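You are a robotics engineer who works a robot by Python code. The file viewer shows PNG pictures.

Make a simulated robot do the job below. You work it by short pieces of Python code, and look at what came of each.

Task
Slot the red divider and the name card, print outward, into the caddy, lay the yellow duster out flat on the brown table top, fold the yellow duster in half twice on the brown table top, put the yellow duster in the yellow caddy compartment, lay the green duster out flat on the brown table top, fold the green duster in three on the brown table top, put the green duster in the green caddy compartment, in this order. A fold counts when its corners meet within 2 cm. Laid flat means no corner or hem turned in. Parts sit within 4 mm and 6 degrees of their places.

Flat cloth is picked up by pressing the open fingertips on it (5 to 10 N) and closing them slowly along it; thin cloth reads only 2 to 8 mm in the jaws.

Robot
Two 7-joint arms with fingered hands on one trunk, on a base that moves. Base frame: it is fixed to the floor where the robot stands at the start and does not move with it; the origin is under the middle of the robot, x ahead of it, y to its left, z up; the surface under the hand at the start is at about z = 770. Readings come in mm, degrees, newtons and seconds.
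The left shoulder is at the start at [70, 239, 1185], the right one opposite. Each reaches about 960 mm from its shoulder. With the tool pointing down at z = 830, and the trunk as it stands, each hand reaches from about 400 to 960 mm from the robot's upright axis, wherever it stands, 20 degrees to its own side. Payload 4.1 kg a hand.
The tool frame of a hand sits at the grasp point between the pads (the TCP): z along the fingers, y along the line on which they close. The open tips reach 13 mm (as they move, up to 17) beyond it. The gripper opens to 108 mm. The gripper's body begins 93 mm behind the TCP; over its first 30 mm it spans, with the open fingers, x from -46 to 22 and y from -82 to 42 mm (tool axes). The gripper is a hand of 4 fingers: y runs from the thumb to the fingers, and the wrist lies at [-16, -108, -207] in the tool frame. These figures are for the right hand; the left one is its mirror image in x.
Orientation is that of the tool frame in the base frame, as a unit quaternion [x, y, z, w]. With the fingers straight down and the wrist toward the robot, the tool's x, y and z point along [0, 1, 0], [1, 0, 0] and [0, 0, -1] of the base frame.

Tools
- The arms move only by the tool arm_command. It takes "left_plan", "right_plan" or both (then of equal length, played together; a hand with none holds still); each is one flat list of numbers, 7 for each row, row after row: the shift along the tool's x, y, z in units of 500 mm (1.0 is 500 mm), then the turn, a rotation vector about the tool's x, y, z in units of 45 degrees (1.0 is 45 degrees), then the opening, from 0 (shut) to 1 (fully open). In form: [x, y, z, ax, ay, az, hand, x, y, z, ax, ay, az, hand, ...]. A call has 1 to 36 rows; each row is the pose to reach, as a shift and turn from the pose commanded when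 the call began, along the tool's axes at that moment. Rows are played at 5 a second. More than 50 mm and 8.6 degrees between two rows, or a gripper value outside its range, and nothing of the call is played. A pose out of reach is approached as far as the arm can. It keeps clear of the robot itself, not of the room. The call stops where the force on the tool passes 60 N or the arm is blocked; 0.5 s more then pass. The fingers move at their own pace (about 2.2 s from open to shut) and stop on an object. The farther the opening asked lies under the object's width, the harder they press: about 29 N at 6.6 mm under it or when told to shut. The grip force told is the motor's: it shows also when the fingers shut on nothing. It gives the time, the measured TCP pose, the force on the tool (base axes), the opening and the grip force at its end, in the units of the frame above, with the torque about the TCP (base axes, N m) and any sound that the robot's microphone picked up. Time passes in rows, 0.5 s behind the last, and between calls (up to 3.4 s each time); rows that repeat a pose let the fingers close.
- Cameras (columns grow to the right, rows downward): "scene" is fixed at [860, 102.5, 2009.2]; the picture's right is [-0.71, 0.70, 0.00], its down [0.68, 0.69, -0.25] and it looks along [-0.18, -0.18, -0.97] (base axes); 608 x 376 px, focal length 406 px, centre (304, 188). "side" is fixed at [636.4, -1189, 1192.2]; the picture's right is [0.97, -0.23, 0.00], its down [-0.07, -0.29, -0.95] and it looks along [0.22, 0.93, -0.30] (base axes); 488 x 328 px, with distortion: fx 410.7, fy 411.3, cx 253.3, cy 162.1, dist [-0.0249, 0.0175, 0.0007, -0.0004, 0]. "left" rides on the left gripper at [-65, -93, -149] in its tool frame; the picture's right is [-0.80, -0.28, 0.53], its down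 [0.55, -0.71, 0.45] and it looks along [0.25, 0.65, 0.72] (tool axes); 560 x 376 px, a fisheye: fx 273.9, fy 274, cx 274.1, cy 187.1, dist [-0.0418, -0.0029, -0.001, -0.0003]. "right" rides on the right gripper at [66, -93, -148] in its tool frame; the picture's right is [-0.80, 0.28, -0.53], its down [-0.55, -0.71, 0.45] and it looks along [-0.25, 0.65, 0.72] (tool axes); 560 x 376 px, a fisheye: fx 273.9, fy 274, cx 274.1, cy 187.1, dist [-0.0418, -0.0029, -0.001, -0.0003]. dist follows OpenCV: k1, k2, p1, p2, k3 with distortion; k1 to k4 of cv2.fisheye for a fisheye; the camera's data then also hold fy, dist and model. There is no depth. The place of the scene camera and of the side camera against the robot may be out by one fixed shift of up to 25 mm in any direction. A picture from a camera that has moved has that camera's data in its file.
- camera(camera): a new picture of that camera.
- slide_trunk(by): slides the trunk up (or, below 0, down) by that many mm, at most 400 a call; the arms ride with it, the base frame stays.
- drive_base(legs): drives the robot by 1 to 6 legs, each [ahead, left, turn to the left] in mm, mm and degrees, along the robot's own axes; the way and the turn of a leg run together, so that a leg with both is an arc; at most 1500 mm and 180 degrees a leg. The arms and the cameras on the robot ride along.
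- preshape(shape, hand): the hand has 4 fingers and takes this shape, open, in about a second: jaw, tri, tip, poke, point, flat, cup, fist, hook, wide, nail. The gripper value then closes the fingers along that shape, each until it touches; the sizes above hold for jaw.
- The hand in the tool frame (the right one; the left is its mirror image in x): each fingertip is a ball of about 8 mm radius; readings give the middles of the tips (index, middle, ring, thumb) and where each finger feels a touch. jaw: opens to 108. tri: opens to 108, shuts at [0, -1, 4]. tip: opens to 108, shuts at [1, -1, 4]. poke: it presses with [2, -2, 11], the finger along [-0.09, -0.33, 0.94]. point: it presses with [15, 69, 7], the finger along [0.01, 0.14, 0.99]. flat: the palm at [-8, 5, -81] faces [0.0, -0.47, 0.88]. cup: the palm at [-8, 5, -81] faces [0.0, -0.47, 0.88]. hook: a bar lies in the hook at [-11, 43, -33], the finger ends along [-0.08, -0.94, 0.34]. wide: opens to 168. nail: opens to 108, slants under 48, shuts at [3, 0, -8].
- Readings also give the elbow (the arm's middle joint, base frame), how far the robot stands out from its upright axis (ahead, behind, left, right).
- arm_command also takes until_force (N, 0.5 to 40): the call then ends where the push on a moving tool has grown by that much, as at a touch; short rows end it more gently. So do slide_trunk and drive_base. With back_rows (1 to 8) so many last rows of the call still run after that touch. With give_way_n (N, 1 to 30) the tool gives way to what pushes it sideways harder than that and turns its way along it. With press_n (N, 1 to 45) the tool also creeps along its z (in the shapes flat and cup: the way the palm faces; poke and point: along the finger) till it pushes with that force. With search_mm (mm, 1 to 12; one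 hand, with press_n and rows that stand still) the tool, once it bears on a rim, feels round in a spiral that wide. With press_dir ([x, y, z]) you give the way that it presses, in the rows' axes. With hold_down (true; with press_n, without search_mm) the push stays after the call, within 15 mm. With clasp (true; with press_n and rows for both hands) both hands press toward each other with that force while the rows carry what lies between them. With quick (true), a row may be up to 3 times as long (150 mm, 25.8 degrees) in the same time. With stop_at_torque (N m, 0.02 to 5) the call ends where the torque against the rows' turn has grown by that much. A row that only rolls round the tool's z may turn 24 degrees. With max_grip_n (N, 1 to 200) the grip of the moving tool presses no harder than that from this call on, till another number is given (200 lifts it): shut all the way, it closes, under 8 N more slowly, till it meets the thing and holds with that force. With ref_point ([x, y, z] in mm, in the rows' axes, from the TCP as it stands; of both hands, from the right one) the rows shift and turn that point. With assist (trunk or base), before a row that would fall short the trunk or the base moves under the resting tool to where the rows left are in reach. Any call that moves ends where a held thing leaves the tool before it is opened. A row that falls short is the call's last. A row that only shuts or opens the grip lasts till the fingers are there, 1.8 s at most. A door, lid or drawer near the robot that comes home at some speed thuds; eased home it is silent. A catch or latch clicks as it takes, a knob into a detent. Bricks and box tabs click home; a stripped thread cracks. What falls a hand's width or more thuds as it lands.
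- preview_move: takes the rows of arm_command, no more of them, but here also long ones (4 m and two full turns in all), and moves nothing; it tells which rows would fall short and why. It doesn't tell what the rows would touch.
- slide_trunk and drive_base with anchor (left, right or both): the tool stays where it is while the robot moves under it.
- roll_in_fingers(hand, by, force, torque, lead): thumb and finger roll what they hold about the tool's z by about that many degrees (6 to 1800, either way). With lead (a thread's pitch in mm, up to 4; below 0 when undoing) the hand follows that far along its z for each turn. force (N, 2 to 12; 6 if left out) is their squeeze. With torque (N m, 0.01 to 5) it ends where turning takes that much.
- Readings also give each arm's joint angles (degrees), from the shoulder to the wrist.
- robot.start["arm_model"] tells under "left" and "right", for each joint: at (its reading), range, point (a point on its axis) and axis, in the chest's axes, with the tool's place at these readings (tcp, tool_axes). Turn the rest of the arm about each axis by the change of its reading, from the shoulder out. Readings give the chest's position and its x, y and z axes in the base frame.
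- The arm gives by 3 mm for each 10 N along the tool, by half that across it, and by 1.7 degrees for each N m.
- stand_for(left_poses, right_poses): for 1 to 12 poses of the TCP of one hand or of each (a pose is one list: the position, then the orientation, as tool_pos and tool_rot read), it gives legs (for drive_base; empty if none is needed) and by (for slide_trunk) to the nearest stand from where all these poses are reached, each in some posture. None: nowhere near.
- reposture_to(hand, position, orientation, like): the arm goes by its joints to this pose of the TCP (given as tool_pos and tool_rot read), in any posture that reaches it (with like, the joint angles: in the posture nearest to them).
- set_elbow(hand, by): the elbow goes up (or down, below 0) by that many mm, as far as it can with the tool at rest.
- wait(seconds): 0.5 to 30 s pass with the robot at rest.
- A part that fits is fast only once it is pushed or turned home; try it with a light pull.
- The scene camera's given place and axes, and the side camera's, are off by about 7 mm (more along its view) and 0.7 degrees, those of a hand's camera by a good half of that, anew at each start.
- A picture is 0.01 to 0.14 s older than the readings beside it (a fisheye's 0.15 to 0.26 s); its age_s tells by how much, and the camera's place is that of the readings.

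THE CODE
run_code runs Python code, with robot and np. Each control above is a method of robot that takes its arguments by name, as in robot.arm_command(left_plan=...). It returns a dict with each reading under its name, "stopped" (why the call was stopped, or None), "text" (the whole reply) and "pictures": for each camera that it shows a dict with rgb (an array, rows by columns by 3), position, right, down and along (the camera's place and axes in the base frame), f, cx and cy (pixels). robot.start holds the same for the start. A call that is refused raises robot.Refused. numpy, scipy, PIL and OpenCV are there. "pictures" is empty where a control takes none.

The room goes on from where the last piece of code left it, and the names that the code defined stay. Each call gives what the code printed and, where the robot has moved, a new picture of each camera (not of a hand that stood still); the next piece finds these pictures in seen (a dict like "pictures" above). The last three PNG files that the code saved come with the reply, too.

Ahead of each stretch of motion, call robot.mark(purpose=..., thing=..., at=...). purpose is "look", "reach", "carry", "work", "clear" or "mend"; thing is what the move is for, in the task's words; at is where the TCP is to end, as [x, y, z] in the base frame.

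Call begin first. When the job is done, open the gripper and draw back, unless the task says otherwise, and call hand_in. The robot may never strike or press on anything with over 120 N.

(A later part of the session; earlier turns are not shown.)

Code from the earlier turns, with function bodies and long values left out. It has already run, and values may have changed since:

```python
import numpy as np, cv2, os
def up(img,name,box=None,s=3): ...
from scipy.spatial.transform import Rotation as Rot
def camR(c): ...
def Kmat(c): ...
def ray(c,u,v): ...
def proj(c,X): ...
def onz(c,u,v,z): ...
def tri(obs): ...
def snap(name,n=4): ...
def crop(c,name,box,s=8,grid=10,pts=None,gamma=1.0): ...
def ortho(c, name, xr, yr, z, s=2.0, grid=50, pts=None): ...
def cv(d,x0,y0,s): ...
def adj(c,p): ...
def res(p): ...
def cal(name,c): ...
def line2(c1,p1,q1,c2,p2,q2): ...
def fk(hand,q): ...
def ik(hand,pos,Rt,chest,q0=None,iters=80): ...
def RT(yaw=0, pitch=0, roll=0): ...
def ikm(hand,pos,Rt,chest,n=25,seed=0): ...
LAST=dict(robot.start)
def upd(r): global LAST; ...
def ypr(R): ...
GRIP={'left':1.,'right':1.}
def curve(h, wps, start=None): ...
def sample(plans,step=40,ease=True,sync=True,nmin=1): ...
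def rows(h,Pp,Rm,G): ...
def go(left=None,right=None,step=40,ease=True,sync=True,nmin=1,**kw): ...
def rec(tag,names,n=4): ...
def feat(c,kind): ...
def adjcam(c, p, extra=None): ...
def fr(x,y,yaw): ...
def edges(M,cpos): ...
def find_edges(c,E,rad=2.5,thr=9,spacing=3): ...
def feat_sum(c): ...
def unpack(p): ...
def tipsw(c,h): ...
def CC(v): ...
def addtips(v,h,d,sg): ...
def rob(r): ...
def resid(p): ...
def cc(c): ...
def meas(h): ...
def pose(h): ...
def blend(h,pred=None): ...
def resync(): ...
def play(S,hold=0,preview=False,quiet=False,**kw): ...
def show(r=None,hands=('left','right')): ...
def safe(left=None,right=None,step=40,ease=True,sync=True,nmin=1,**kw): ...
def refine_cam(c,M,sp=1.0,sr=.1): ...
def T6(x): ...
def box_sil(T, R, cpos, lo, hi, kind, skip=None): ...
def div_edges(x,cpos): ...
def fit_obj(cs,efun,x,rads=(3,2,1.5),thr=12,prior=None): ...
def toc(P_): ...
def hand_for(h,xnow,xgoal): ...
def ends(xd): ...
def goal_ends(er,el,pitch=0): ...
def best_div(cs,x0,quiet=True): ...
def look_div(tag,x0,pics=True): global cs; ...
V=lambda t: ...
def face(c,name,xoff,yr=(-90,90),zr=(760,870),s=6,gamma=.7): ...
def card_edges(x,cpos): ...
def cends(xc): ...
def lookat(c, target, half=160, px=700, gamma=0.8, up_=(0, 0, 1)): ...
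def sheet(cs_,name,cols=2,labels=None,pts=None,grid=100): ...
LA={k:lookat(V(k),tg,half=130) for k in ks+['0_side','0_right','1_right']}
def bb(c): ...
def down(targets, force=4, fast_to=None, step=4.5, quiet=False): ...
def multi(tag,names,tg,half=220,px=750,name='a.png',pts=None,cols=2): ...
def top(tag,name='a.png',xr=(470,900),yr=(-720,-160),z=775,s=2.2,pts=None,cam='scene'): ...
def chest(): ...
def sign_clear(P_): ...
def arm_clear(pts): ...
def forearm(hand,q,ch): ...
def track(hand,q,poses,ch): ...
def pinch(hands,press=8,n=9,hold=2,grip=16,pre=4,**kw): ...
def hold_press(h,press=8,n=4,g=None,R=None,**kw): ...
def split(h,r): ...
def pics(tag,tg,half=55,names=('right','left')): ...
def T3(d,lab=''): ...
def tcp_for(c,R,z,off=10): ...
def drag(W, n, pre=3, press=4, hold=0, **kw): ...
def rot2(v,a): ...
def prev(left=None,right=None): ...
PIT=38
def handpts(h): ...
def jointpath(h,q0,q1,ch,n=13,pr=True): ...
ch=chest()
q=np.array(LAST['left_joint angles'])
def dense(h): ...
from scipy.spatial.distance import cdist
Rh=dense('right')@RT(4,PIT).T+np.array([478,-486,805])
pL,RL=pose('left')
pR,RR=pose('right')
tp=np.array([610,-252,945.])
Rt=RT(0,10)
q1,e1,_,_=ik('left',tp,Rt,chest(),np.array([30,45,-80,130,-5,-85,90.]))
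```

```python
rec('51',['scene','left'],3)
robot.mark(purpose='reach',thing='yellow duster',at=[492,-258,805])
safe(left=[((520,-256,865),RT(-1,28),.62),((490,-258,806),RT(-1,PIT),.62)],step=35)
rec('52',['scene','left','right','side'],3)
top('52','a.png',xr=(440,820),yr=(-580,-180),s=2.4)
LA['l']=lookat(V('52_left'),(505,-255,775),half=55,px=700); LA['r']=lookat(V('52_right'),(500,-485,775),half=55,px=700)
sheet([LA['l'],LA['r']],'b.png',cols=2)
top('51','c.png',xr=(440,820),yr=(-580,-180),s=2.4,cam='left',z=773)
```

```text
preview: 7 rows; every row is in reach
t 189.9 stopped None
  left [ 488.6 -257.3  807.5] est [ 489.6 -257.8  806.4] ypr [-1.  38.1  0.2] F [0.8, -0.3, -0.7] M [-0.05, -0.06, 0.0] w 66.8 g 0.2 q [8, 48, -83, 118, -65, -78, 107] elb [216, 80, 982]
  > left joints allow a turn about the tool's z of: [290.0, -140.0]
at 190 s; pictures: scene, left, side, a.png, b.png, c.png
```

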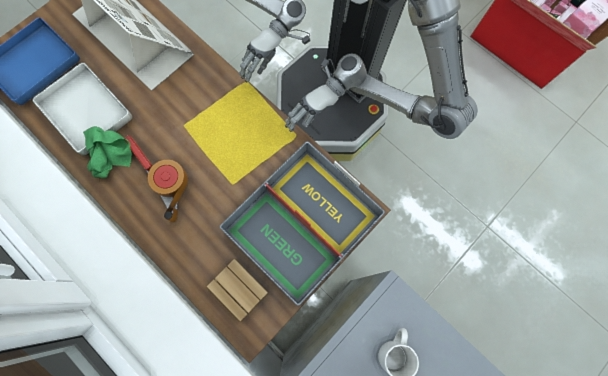

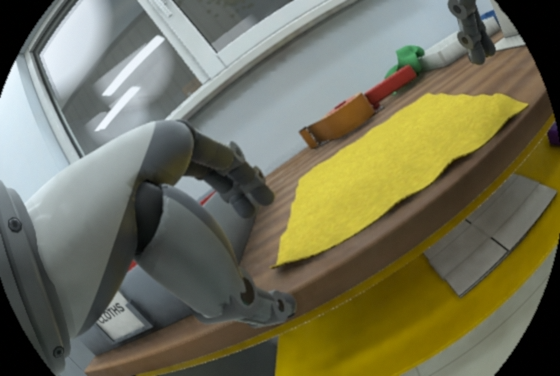

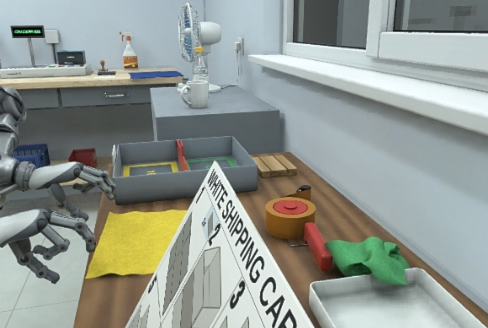

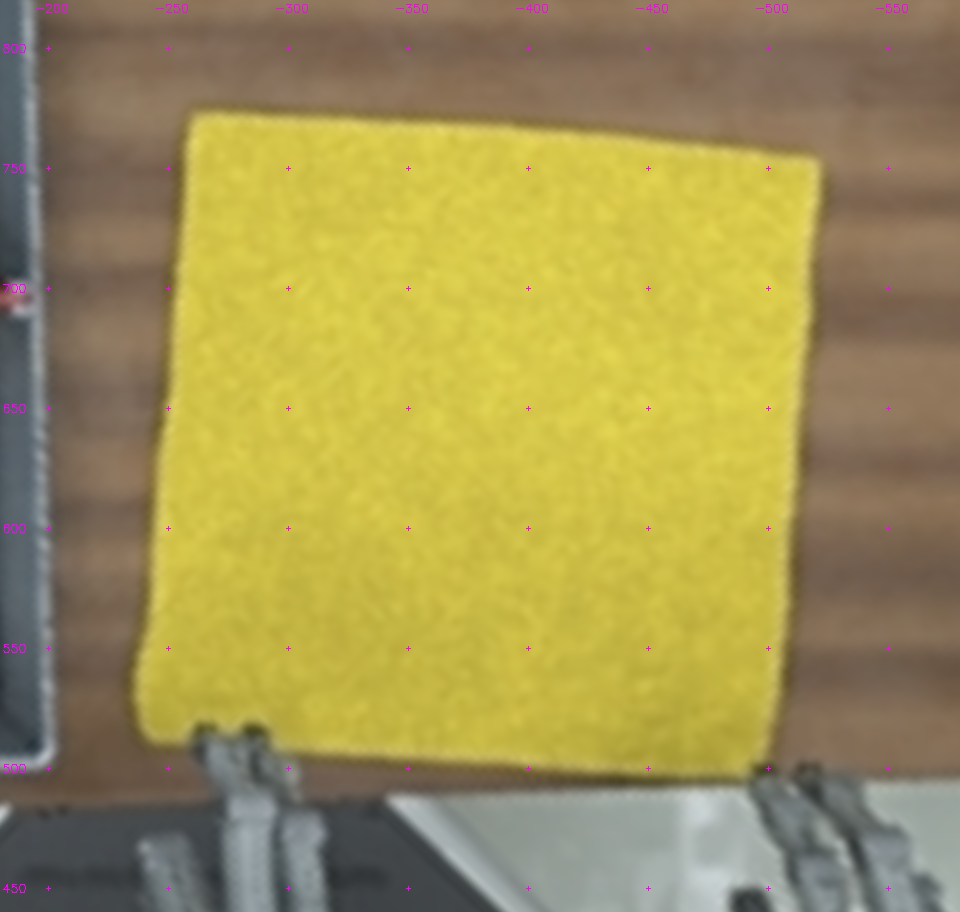

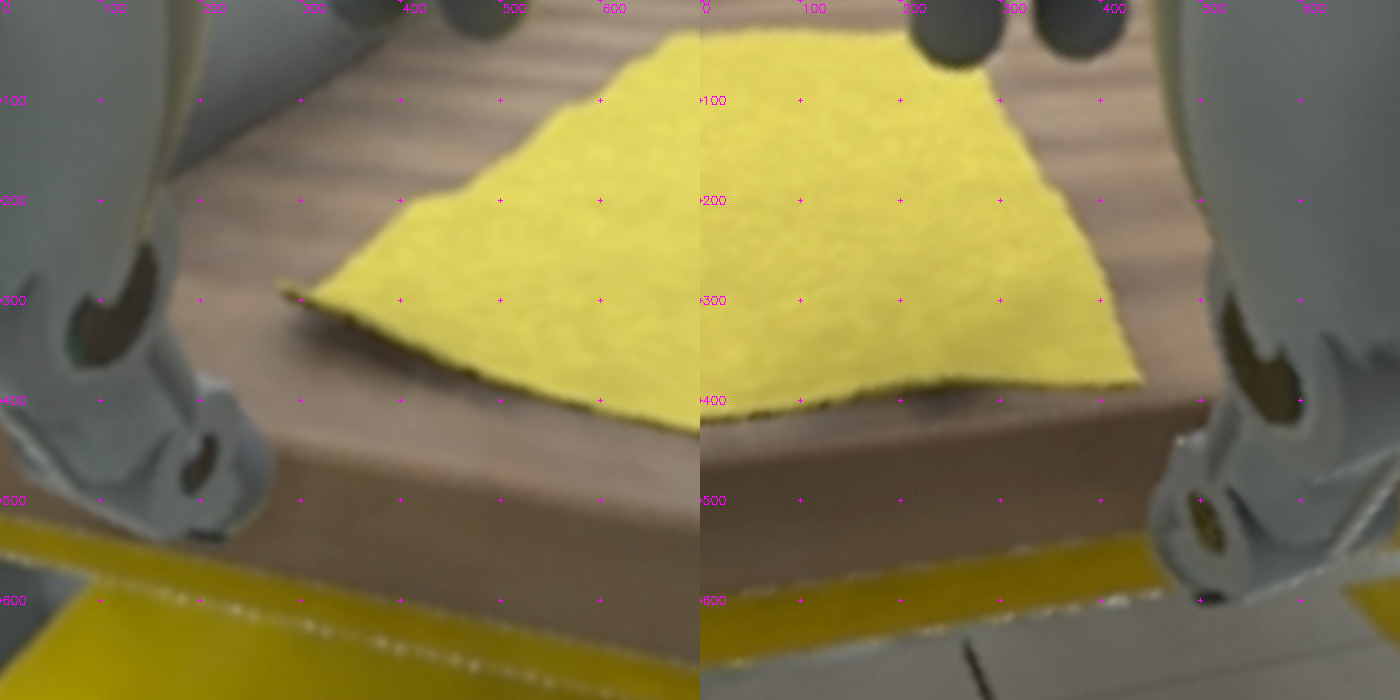

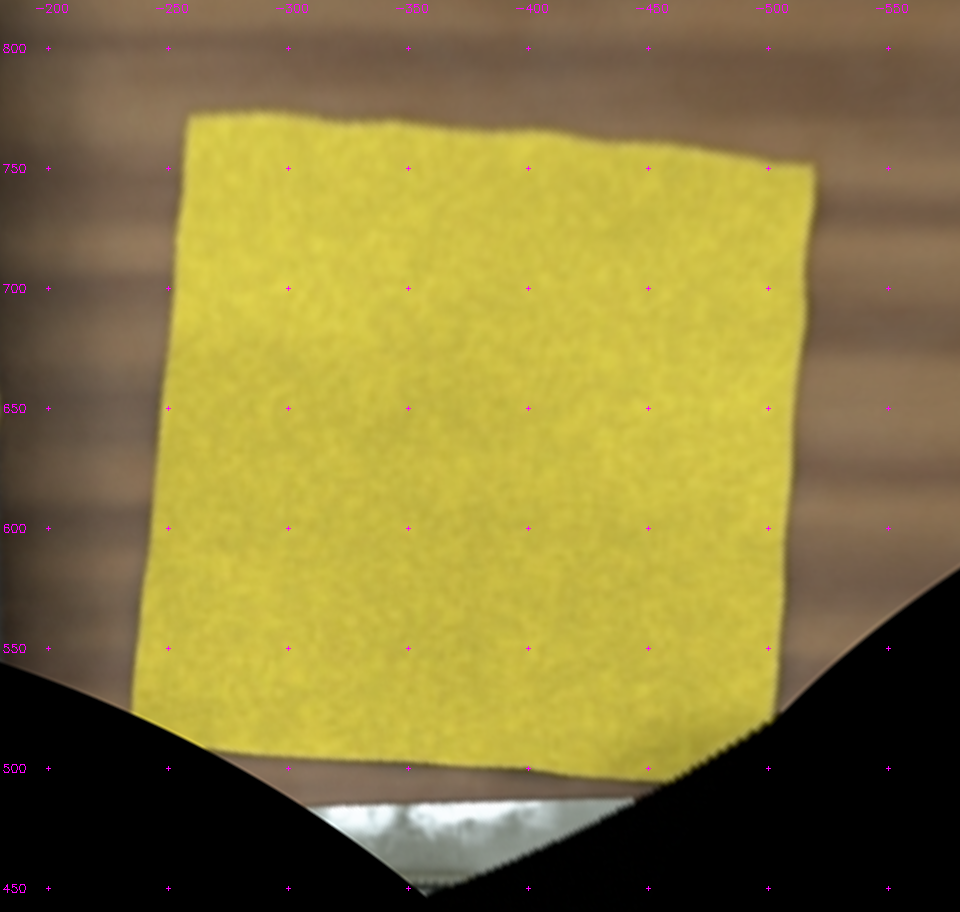

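```python
for z in(770,771.5,773):
    print(z,[onz(LA['l'],u,v,z).round(1).tolist() for u,v in((300,437),(600,502))],[onz(LA['r'],u,v,z).round(1).tolist() for u,v in((50,442),(480,402))],'NR',onz(LA['r'],442,380,z+1).round(1))
print('NL',[onz(LA['l'],278,286,z).round(1) for z in(778,781,784)])
print(LAST['left_fingertips'],LAST['right_fingertips'])
for h in('left','right'):
    p_,R_=pose(h); print(h,(np.array(LAST[h+'_fingertips'])@R_.T+p_).round(1).tolist())
```

```text
770 [[484.4, -255.5, 770.0], [483.1, -300.0, 770.0]] [[490.6, -437.5, 770.0], [486.9, -502.2, 770.0]] NR [ 493.8 -498.3  771. ]
771.5 [[481.9, -256.7, 771.5], [480.7, -300.4, 771.5]] [[487.7, -437.4, 771.5], [484.1, -501.1, 771.5]] NR [ 490.9 -497.3  772.5]
773 [[479.5, -257.8, 773.0], [478.2, -300.8, 773.0]] [[484.9, -437.3, 773.0], [481.3, -500.0, 773.0]] NR [ 487.9 -496.3  774. ]
NL [array([ 518.2, -236.5,  778. ]), array([ 511.5, -239.6,  781. ]), array([ 504.9, -242.8,  784. ])]
[[-9.3, 41.6, 3.4], [9.6, 41.6, 4.3], [27.1, -8.0, -59.7], [4.9, -41.9, 4.1]] [[10.7, 41.0, 4.2], [-9.0, 41.2, 4.0], [-27.2, -7.6, -59.2], [-3.8, -41.7, 2.4]]
left [[524.3, -267.7, 829.4], [525.2, -248.8, 828.7], [447.0, -230.0, 848.6], [459.2, -252.4, 777.4]]
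right [[507.6, -471.7, 826.5], [508.8, -491.4, 826.8], [432.6, -513.9, 846.9], [442.1, -490.2, 777.3]]
at 190 s; pictures: none, as the robot has not moved
```

```python
def fc(h):
    p_,R_=pose(h); t=np.array(LAST[h+'_fingertips']); return R_@t[:2].mean(0)+p_
def tcp_f(c,R,g): return np.array(c,float)-R@np.array([0,g*54+8,4.])
def dn(h): return (pose(h)[1].T@np.array([0,0,-1.])).round(4).tolist()
RL=RT(-1,PIT); RR=RT(1,PIT)
fL=np.array([533,-257,781.]); fR=np.array([518.5,-481,781.])
robot.mark(purpose='reach',thing='yellow duster',at=tcp_f(fL,RL,.62).tolist())
go(left=[(tcp_f(fL+[-1,0,11],RL,.62),RL,.62)],right=[(tcp_f(fR+[0,0,11],RR,.62),RR,.62)],step=18,quiet=True)
r=down({'left':(tcp_f(fL-[0,0,4],RL,.62),RL,.62),'right':(tcp_f(fR-[0,0,4],RR,.62),RR,.62)},force=2)
print(fc('left'),fc('right'))
eL=pose('left')[0][:2]+(np.array([486.5,-257])-fc('left')[:2]); eR=pose('right')[0][:2]+(np.array([492,-481.5])-fc('right')[:2])
if abs(fc('left')[2]-781)<4 and abs(fc('right')[2]-781)<4:
    robot.mark(purpose='work',thing='yellow duster',at=[*map(float,eL),760])
    r=drag({'left':[(eL,3)],'right':[(eR,1)]},n=7,pre=3,press=3,press_dir=dn('left'))
    print(fc('left'),fc('right'))
rec('53',['scene','left','right','side'],2)
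top('53','a.png',xr=(420,800),yr=(-580,-180),s=2.2)
LA['l']=lookat(V('53_left'),(478,-255,772),half=55,px=700); LA['r']=lookat(V('53_right'),(483,-483,772),half=55,px=700)
sheet([LA['l'],LA['r']],'b.png',cols=2)
```

```text
t 192.5 stopped stopped in row 4 (right hand): the force on the tool changed by as much as was asked; the commanded pose now lies on the row's line, as far along as the tool got
  left [ 498.2 -255.9  756.5] est [ 498.2 -255.9  756.5] ypr [-1.1 38.  -0.1] F [-0.5, -0.4, -0.7] M [0.03, -0.01, 0.02] w 67.2 g 0.0 q [8, 46, -83, 108, -67, -74, 114] elb [214, 65, 970]
  right [ 484.4 -480.9  758.5] est [ 484.4 -480.9  758.5] ypr [ 0.9 38.3  0.4] F [-0.5, -1.4, -0.1] M [0.03, -0.01, 0.0] w 68.9 g 0.1 q [24, 30, -104, 104, -56, -96, 114] elb [318, -821, 940]
  > left joints allow a turn about the tool's z of: [290.0, -140.0]
  > right joints allow a turn about the tool's z of: [120.0, -220.0]
  > stopped in row 4 (right hand): the force on the tool changed by as much as was asked; the commanded pose now lies on the row's line, as far along as the tool got
[ 533.5922874  -256.43121527  778.93298472] [ 519.17111218 -479.47728974  780.76405519]
preview: 10 rows; every row is in reach
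t 195.0 stopped None
  left [ 451.9 -255.5  756.5] est [ 451.9 -255.5  756.5] ypr [ 1.6 38.2  0.2] F [0.4, -1.2, 3.6] M [0.07, -0.13, -0.03] w 68.4 g 0.1 q [2, 45, -84, 109, -71, -79, 113] elb [181, 64, 965]
  right [ 456.5 -484.7  756.7] est [ 456.5 -484.7  756.7] ypr [ 1.8 38.1  0.1] F [-0.3, -0.7, 5.4] M [0.04, -0.16, -0.01] w 70.4 g 0.0 q [21, 30, -105, 105, -58, -97, 113] elb [305, -823, 936]
  > left joints allow a turn about the tool's z of: [290.0, -70.0]
  > right joints allow a turn about the tool's z of: [120.0, -210.0]
[ 486.05558961 -253.65494258  778.540564  ] [ 492.41270191 -483.23115335  778.9335969 ]
at 195 s; pictures: scene, right, left, side, a.png, b.png
```

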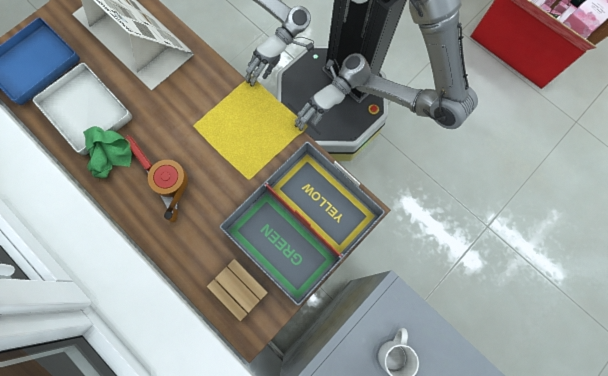

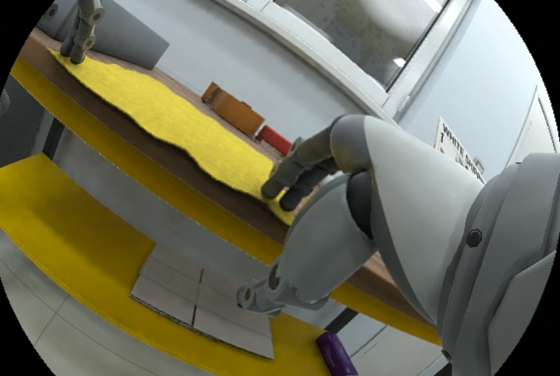

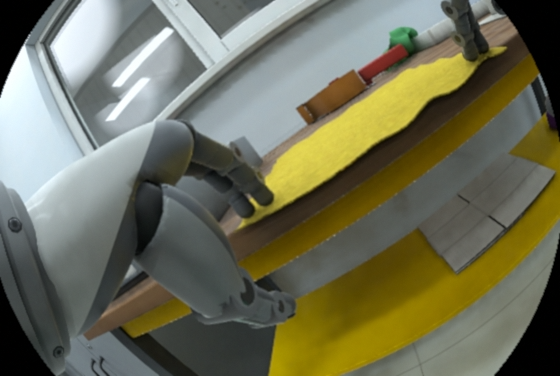

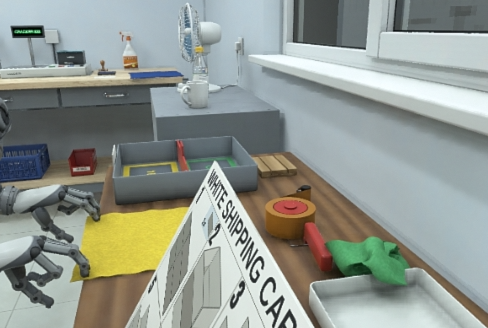

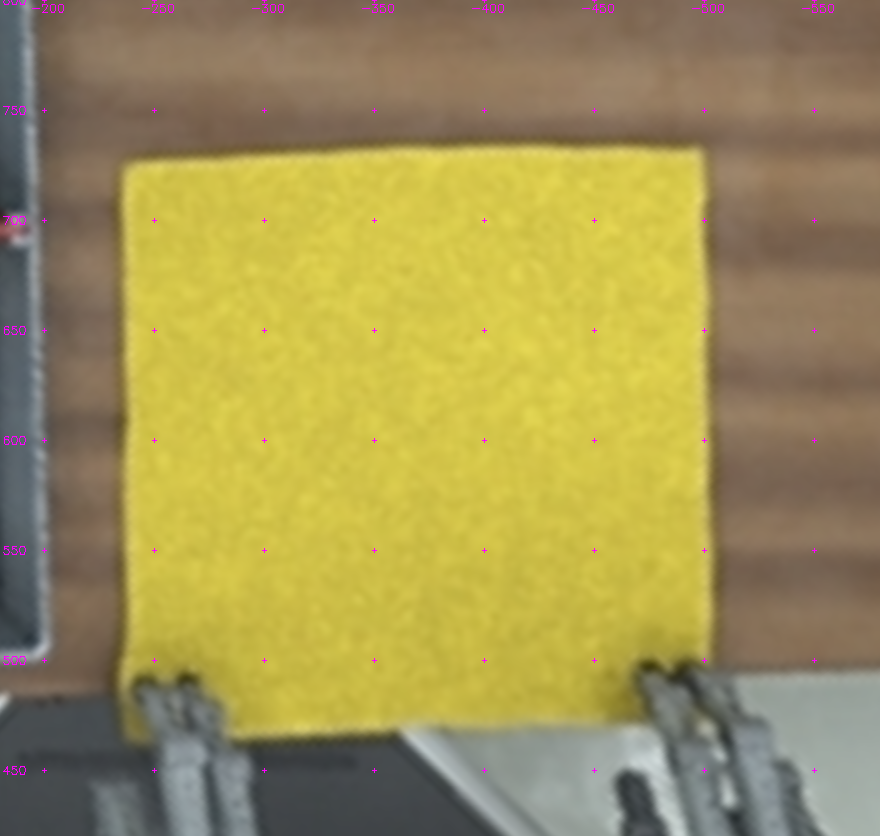

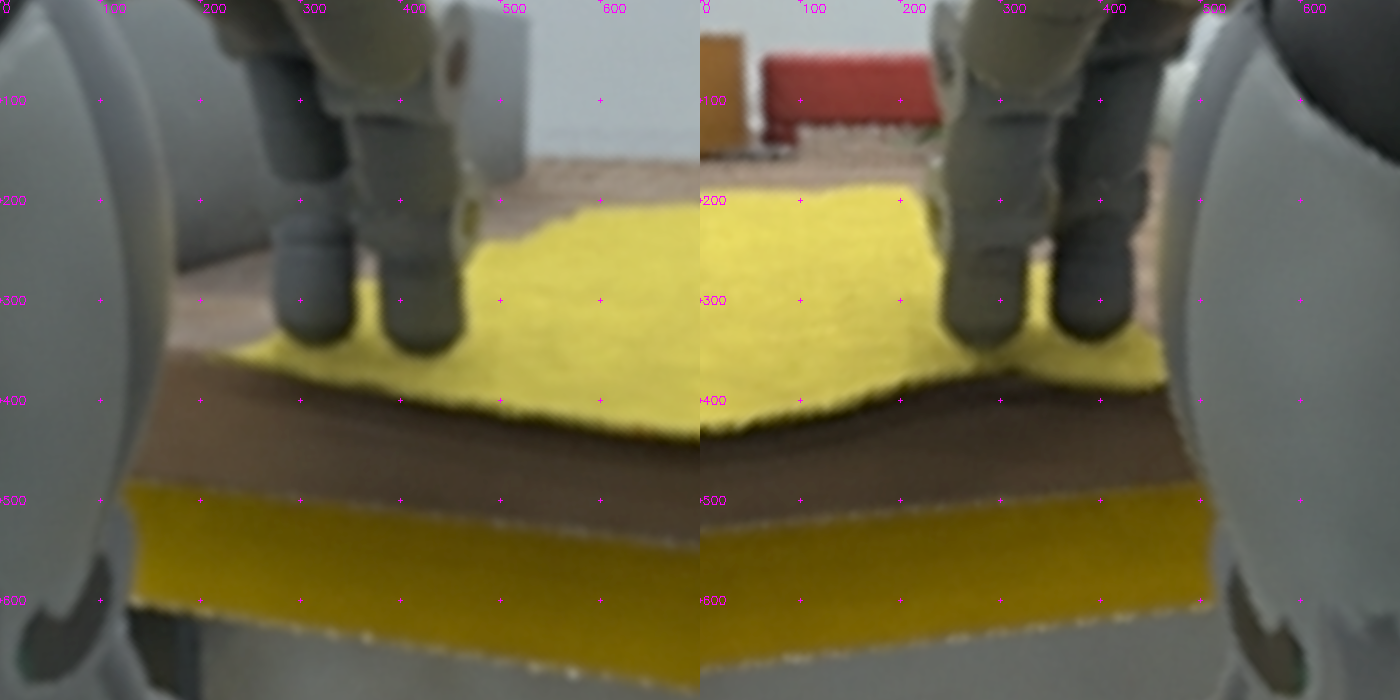

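```python
def scoop(hands,n=10,hold=3,grip=14,press=3,lag=.5,shift=(0,0,0)):
    S={}
    for h in hands:
        p0,Rs=pose(h); g0=GRIP[h]; k=np.arange(1,n+hold+1)
        G=np.clip(g0*(1-k/n),0,1); Gl=np.clip(g0*(1-(k-lag)/n),0,g0)
        Pp=p0+np.outer((g0-Gl)*54,Rs[:,1])+np.outer(1-Gl/g0,shift)
        S[h]=(Pp,np.array([Rs]*len(k)),G)
    r=play(S,press_n=press,press_dir=dn(hands[0]),max_grip_n=grip)
    for h in hands: print(h,'tips',LAST[h+'_fingertips'],'fc',fc(h).round(1))
    return r
robot.mark(purpose='reach',thing='yellow duster',at=[478,-255,777])
r=scoop(['left','right'],shift=(-1,0,0))
rec('54',['scene','left','right','side'],2)
LA['l']=lookat(V('54_left'),(478,-255,778),half=45,px=700); LA['r']=lookat(V('54_right'),(483,-483,778),half=45,px=700)
sheet([LA['l'],LA['r']],'b.png',cols=2)
LA['s']=lookat(V('54_side'),(483,-440,778),half=70,px=700);LA['s2']=lookat(V('54_left'),(483,-483,778),half=55,px=700)
sheet([LA['s'],LA['s2']],'a.png',cols=2)
```

```text
t 198.1 stopped None
  left [ 477.3 -255.5  777.8] est [ 477.3 -255.5  777.8] ypr [ 1.8 38.1  0.1] F [-0.37, 0.1, 5.89] M [-0.05, -0.04, -0.02] w 0.0 g 4.5 q [4, 46, -81, 112, -68, -78, 110] elb [193, 66, 967]
    touch [[-11.2, 2.6, 10.7], None, None, None]
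  right [ 482.8 -482.5  778.2] est [ 482.8 -482.5  778.2] ypr [ 1.7 38.3  0.3] F [0.26, -0.78, 8.17] M [0.03, -0.1, 0.03] w 0.0 g 14.4 q [23, 31, -102, 108, -56, -96, 110] elb [317, -828, 941]
  > left joints allow a turn about the tool's z of: [290.0, -70.0]
  > right joints allow a turn about the tool's z of: [120.0, -210.0]
left tips [[-10.6, 6.8, 6.0], [10.5, 9.4, 5.1], [27.1, -8.0, -59.7], [-1.0, -8.3, 3.7]] fc [ 487.1 -255.2  778.4]
right tips [[10.9, 4.7, 4.9], [-10.2, 8.5, 5.2], [-27.3, -8.0, -62.2], [0.8, -7.1, 5.5]] fc [ 491.1 -481.9  778.3]
at 199 s; pictures: scene, right, left, side, b.png, a.png
```

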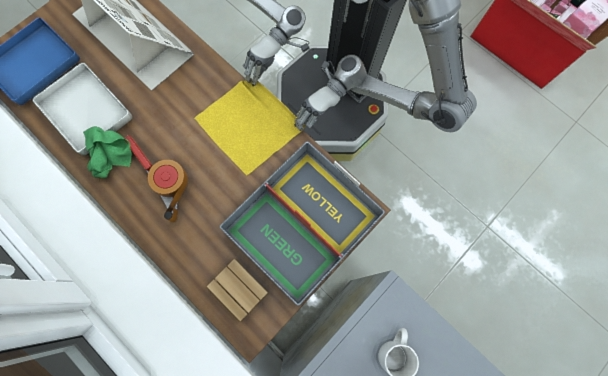

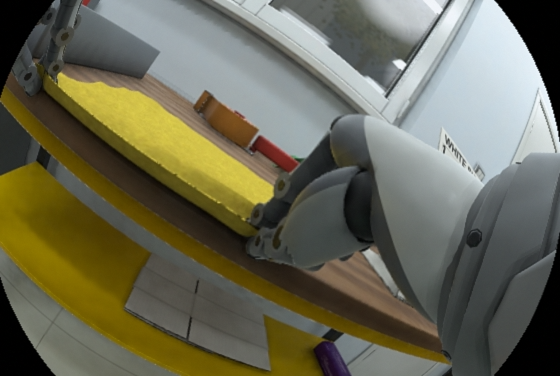

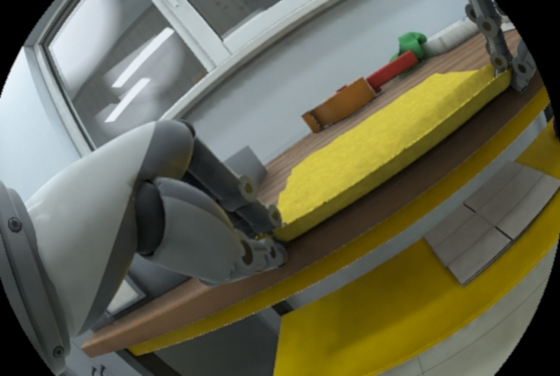

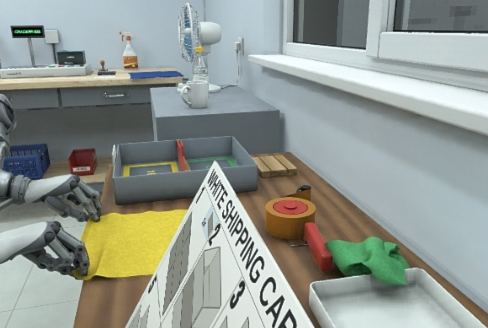

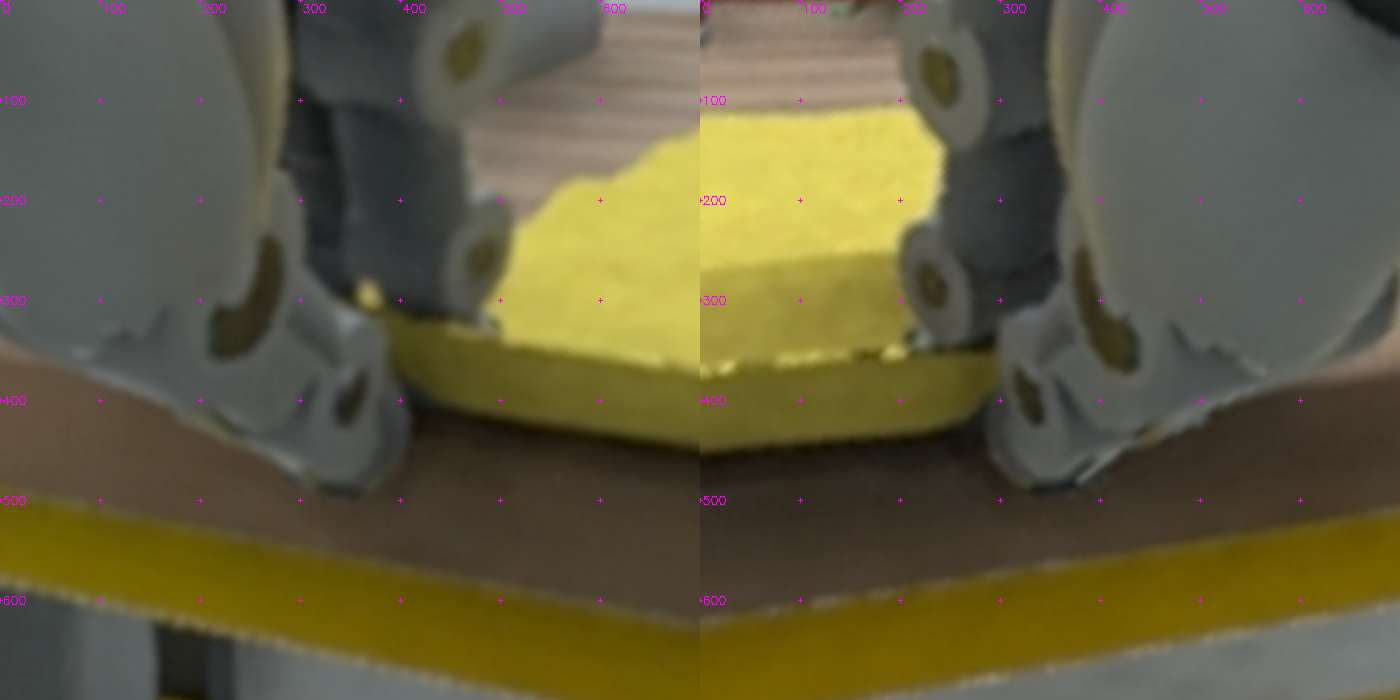

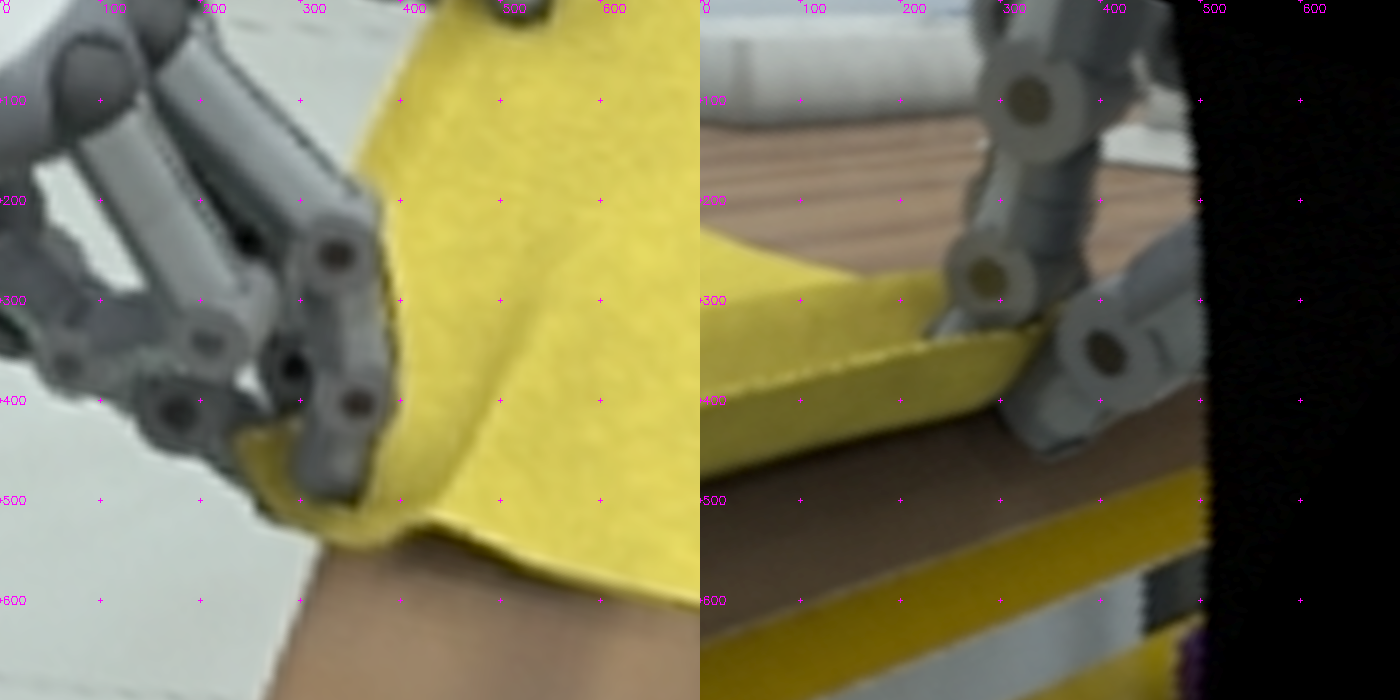

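```python
def arcw(y0,dx,pts,yaw,dy=0):
    return [((x+dx,y0+dy*(i+1)/len(pts),z),RT(yaw,pt),0) for i,(x,z,pt) in enumerate(pts)]
A1=[(479,796,36),(500,820,30),(540,853,19),(592,876,6)]
robot.mark(purpose='work',thing='yellow duster',at=[592,-255,876])
safe(left=arcw(-255.5,0,A1,0,0),right=arcw(-482.5,5,A1,3,1),step=20)
rec('55',['scene','left','right','side'],2)
top('55','a.png',xr=(420,800),yr=(-580,-180),s=2.2)
pl=pose('left')[0]; pr=pose('right')[0]
LA['l']=lookat(V('55_left'),pl,half=60,px=700); LA['r']=lookat(V('55_right'),pr,half=60,px=700)
sheet([LA['l'],LA['r']],'b.png',cols=2)
```

```text
preview: 11 rows; every row is in reach
t 201.4 stopped None
  left [ 592.3 -254.7  872.6] est [ 592.1 -255.3  875. ] ypr [ 0.1  6.  -0. ] F [-0.4, -0.1, 0.7] M [0.02, 0.01, -0.01] w 0.0 g 13.5 q [27, 50, -66, 134, 1, -86, 81] elb [337, 72, 1032]
  right [ 598.2 -482.8  874. ] est [ 597.4 -481.9  875.4] ypr [3.1 5.5 0. ] F [0.2, 0.0, -0.2] M [0.0, -0.02, 0.02] w 0.0 g 13.6 q [40, 36, -77, 128, 3, -94, 88] elb [425, -837, 1025]
  > left joints allow a turn about the tool's z of: [90.0, -30.0]
  > right joints allow a turn about the tool's z of: [30.0, -100.0]
at 202 s; pictures: scene, right, left, side, a.png, b.png
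```

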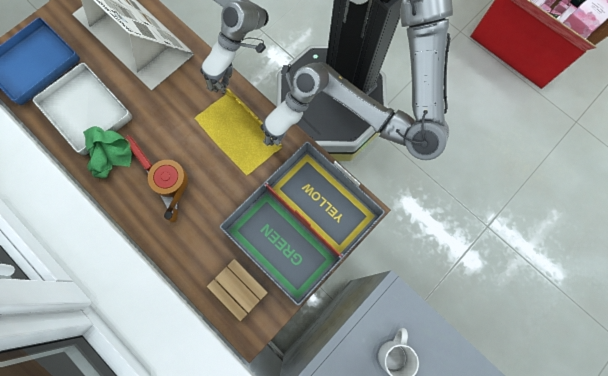

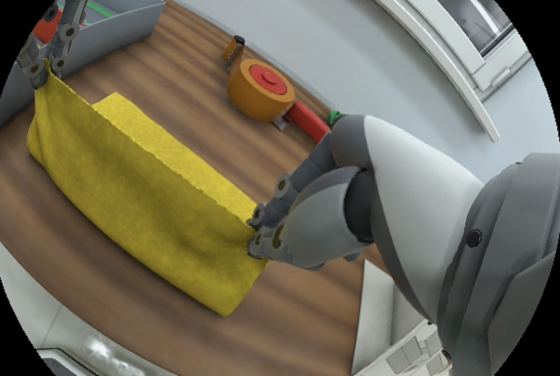

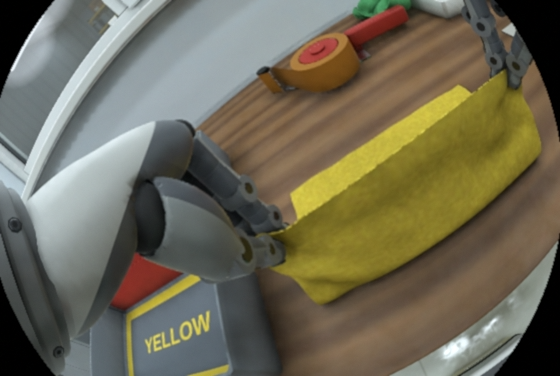

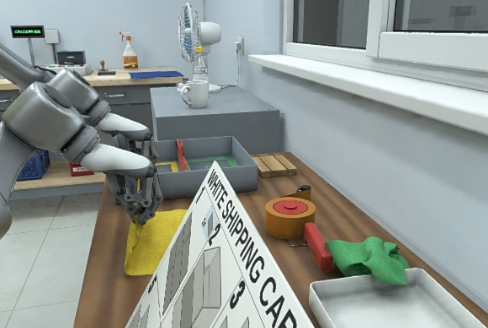

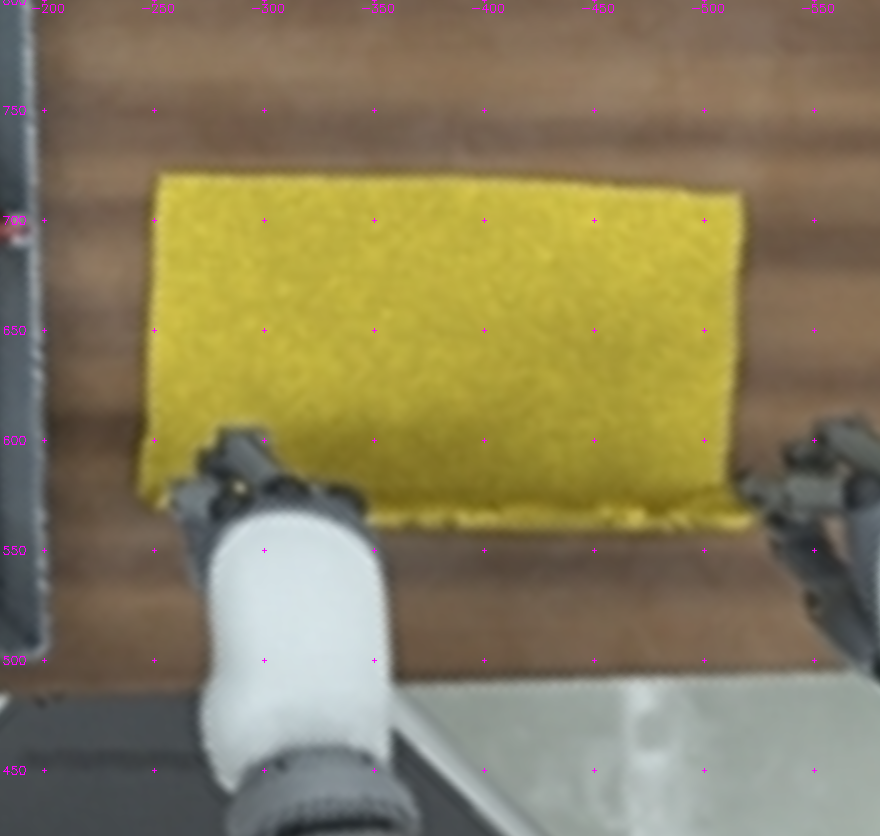

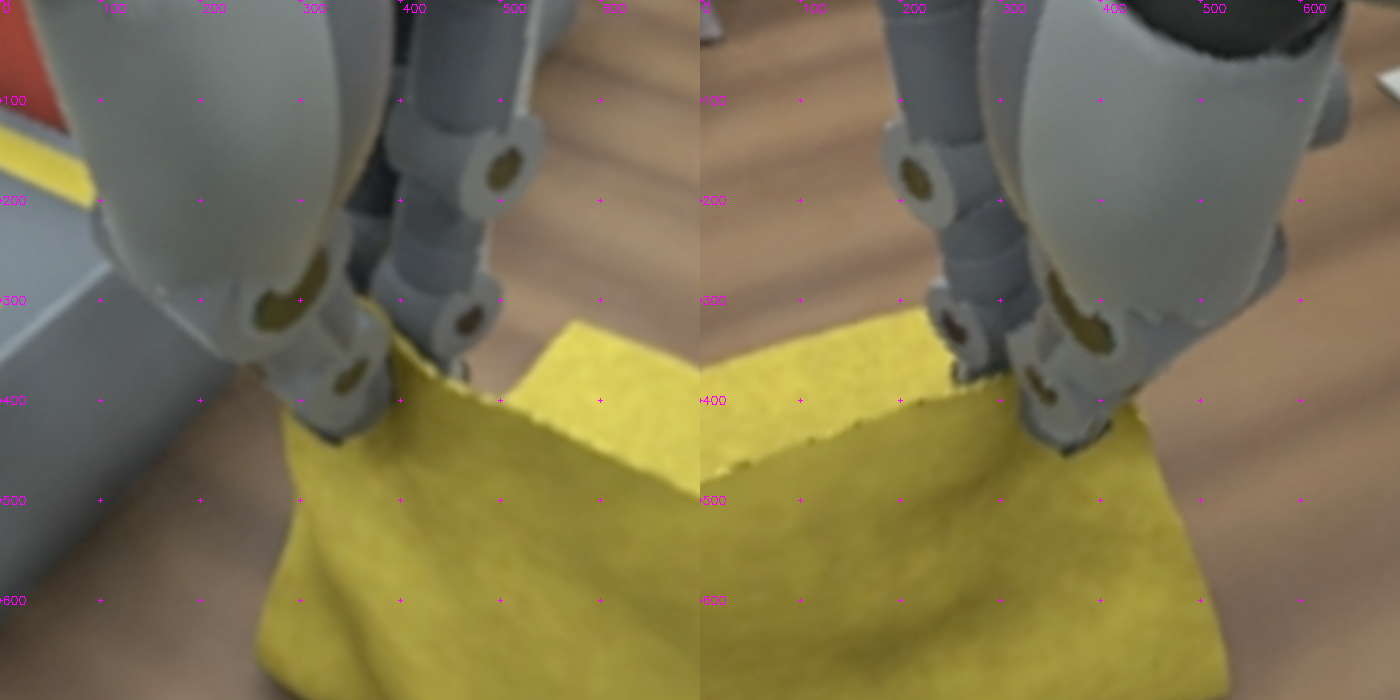

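```python
wl=[((642,-264,848),RT(-2,-3),0),((682,-269,814),RT(-3,-10),0),((704,-270,795),RT(-3,-14),0)]
wr=[((640,-491,848),RT(2,-3),0),((676,-496,814),RT(1,-10),0),((697,-497,795),RT(1,-14),0)]
robot.mark(purpose='work',thing='yellow duster',at=[704,-270,795])
safe(left=wl,right=wr,step=20)
rec('56',['scene','left','right','side'],2)
top('56','a.png',xr=(480,800),yr=(-580,-180),s=2.2)
pl=pose('left')[0]; pr=pose('right')[0]
LA['l']=lookat(V('56_left'),pl-[15,20,10],half=80,px=700); LA['r']=lookat(V('56_right'),pr-[15,-20,10],half=80,px=700)
sheet([LA['l'],LA['r']],'b.png',cols=2)
```

```text
preview: 8 rows; every row is in reach
t 203.6 stopped None
  left [ 703.3 -270.5  793.6] est [ 703.8 -270.2  794.6] ypr [ -2.8 -14.1   0.1] F [-0.7, 0.2, 0.5] M [0.01, -0.02, -0.01] w 0.0 g 14.0 q [41, 40, -63, 102, 33, -75, 66] elb [428, 12, 1046]
  right [ 696.1 -496.2  793.4] est [ 696.7 -496.8  794.5] ypr [  0.9 -14.2   0. ] F [-0.5, 0.5, -0.2] M [0.0, -0.04, -0.01] w 0.0 g 13.9 q [46, 32, -70, 100, 32, -79, 75] elb [460, -802, 1044]
  > left joints allow a turn about the tool's z of: [140.0, -60.0]
  > right joints allow a turn about the tool's z of: [70.0, -140.0]
at 204 s; pictures: scene, right, left, side, a.png, b.png
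```

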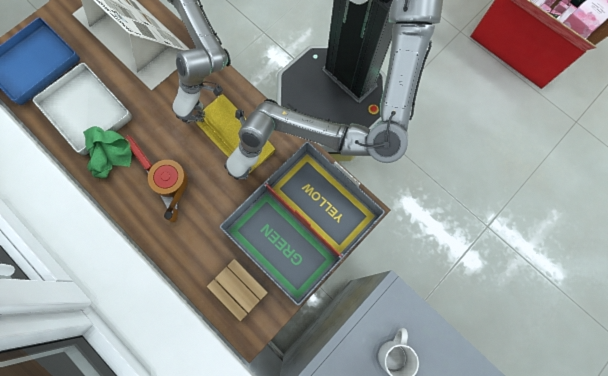

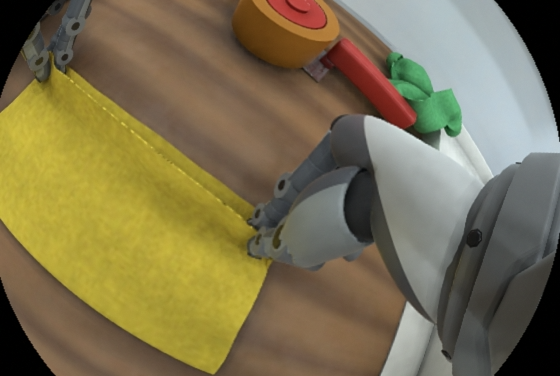

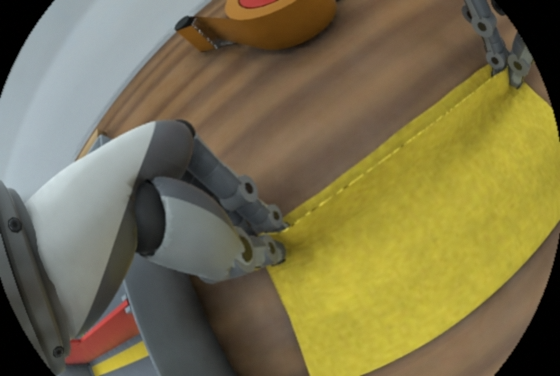

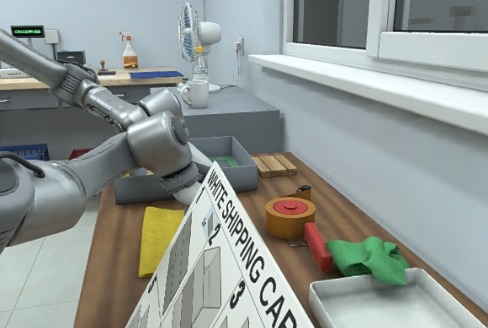

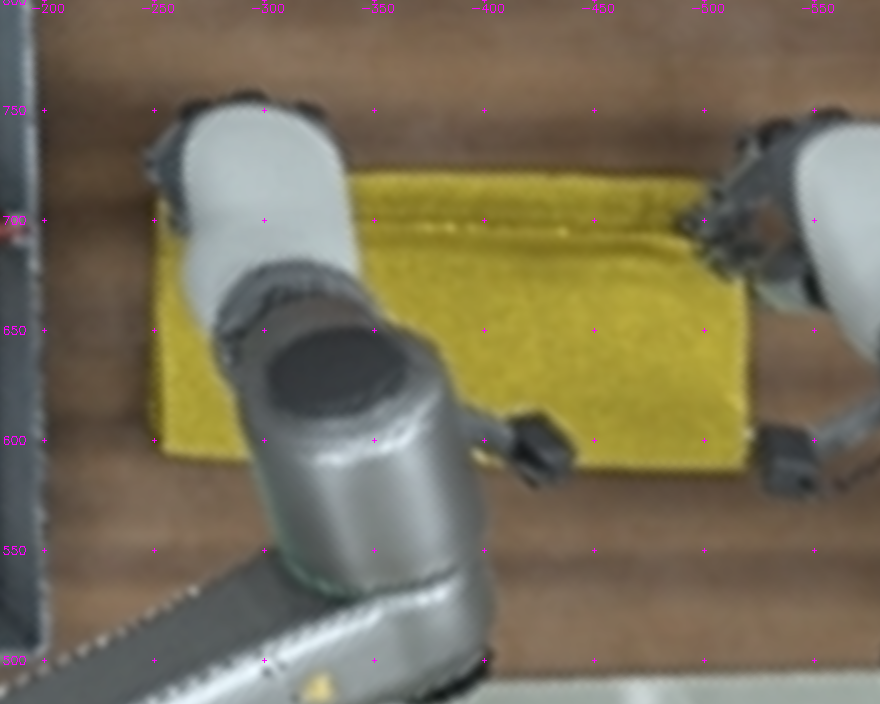

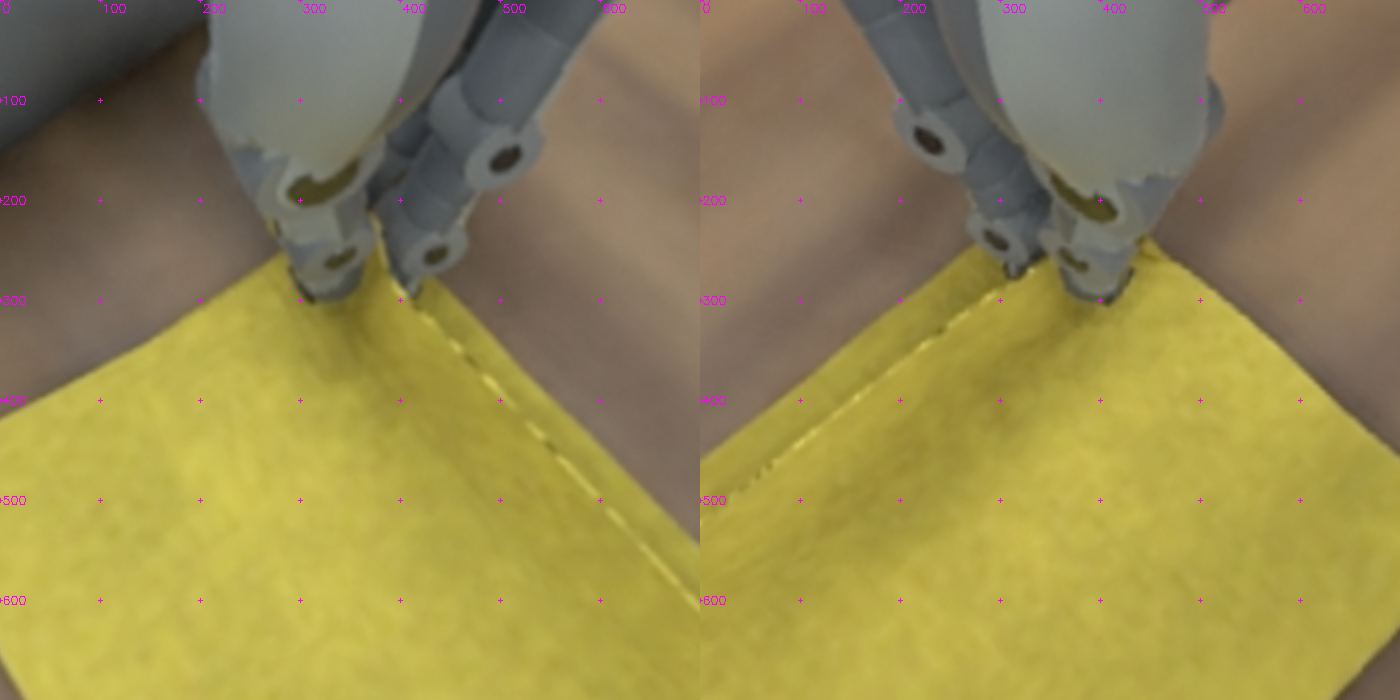

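```python
robot.mark(purpose='clear',thing='yellow duster',at=[715,-270,835])
S={}
for h,yw in(('left',-3),('right',1)):
    p0,Rs=pose(h); k=np.arange(1,10); s=np.minimum(1,k/5); sl=np.clip((k-.7)/5,0,1); u=np.clip((k-6)/3,0,1)
    Pp=p0+np.outer(sl,[15,0,1])+np.outer(u**1.5,[0,0,32]); Rm=np.array([RT(yw,-14+12*a) for a in sl]); S[h]=(Pp,Rm,.42*s)
r=play(S)
rec('57',['scene','left','right','side'],2)
pl=pose('left')[0]; pr=pose('right')[0]
LA['l']=lookat(V('57_left'),(700,-285,778),half=80,px=700); LA['r']=lookat(V('57_right'),(692,-485,778),half=80,px=700)
sheet([LA['l'],LA['r']],'b.png',cols=2)
```

```text
t 206.0 stopped None
  left [ 719.5 -270.4  826.4] est [ 719.  -270.2  827.2] ypr [-2.8 -1.9  0. ] F [0.1, 0.1, 0.3] M [-0.01, -0.03, 0.02] w 43.1 g 0.1 q [39, 42, -63, 108, 20, -72, 71] elb [411, 28, 1044]
  right [ 712.3 -496.7  825.6] est [ 711.9 -496.7  826.9] ypr [ 1.  -2.   0.1] F [0.0, 1.2, -0.6] M [0.02, 0.04, -0.01] w 43.3 g 0.1 q [46, 34, -71, 106, 19, -78, 81] elb [455, -816, 1044]
  > left joints allow a turn about the tool's z of: [230.0, -60.0]
  > right joints allow a turn about the tool's z of: [100.0, -70.0]
at 206 s; pictures: scene, right, left, side, b.png
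```

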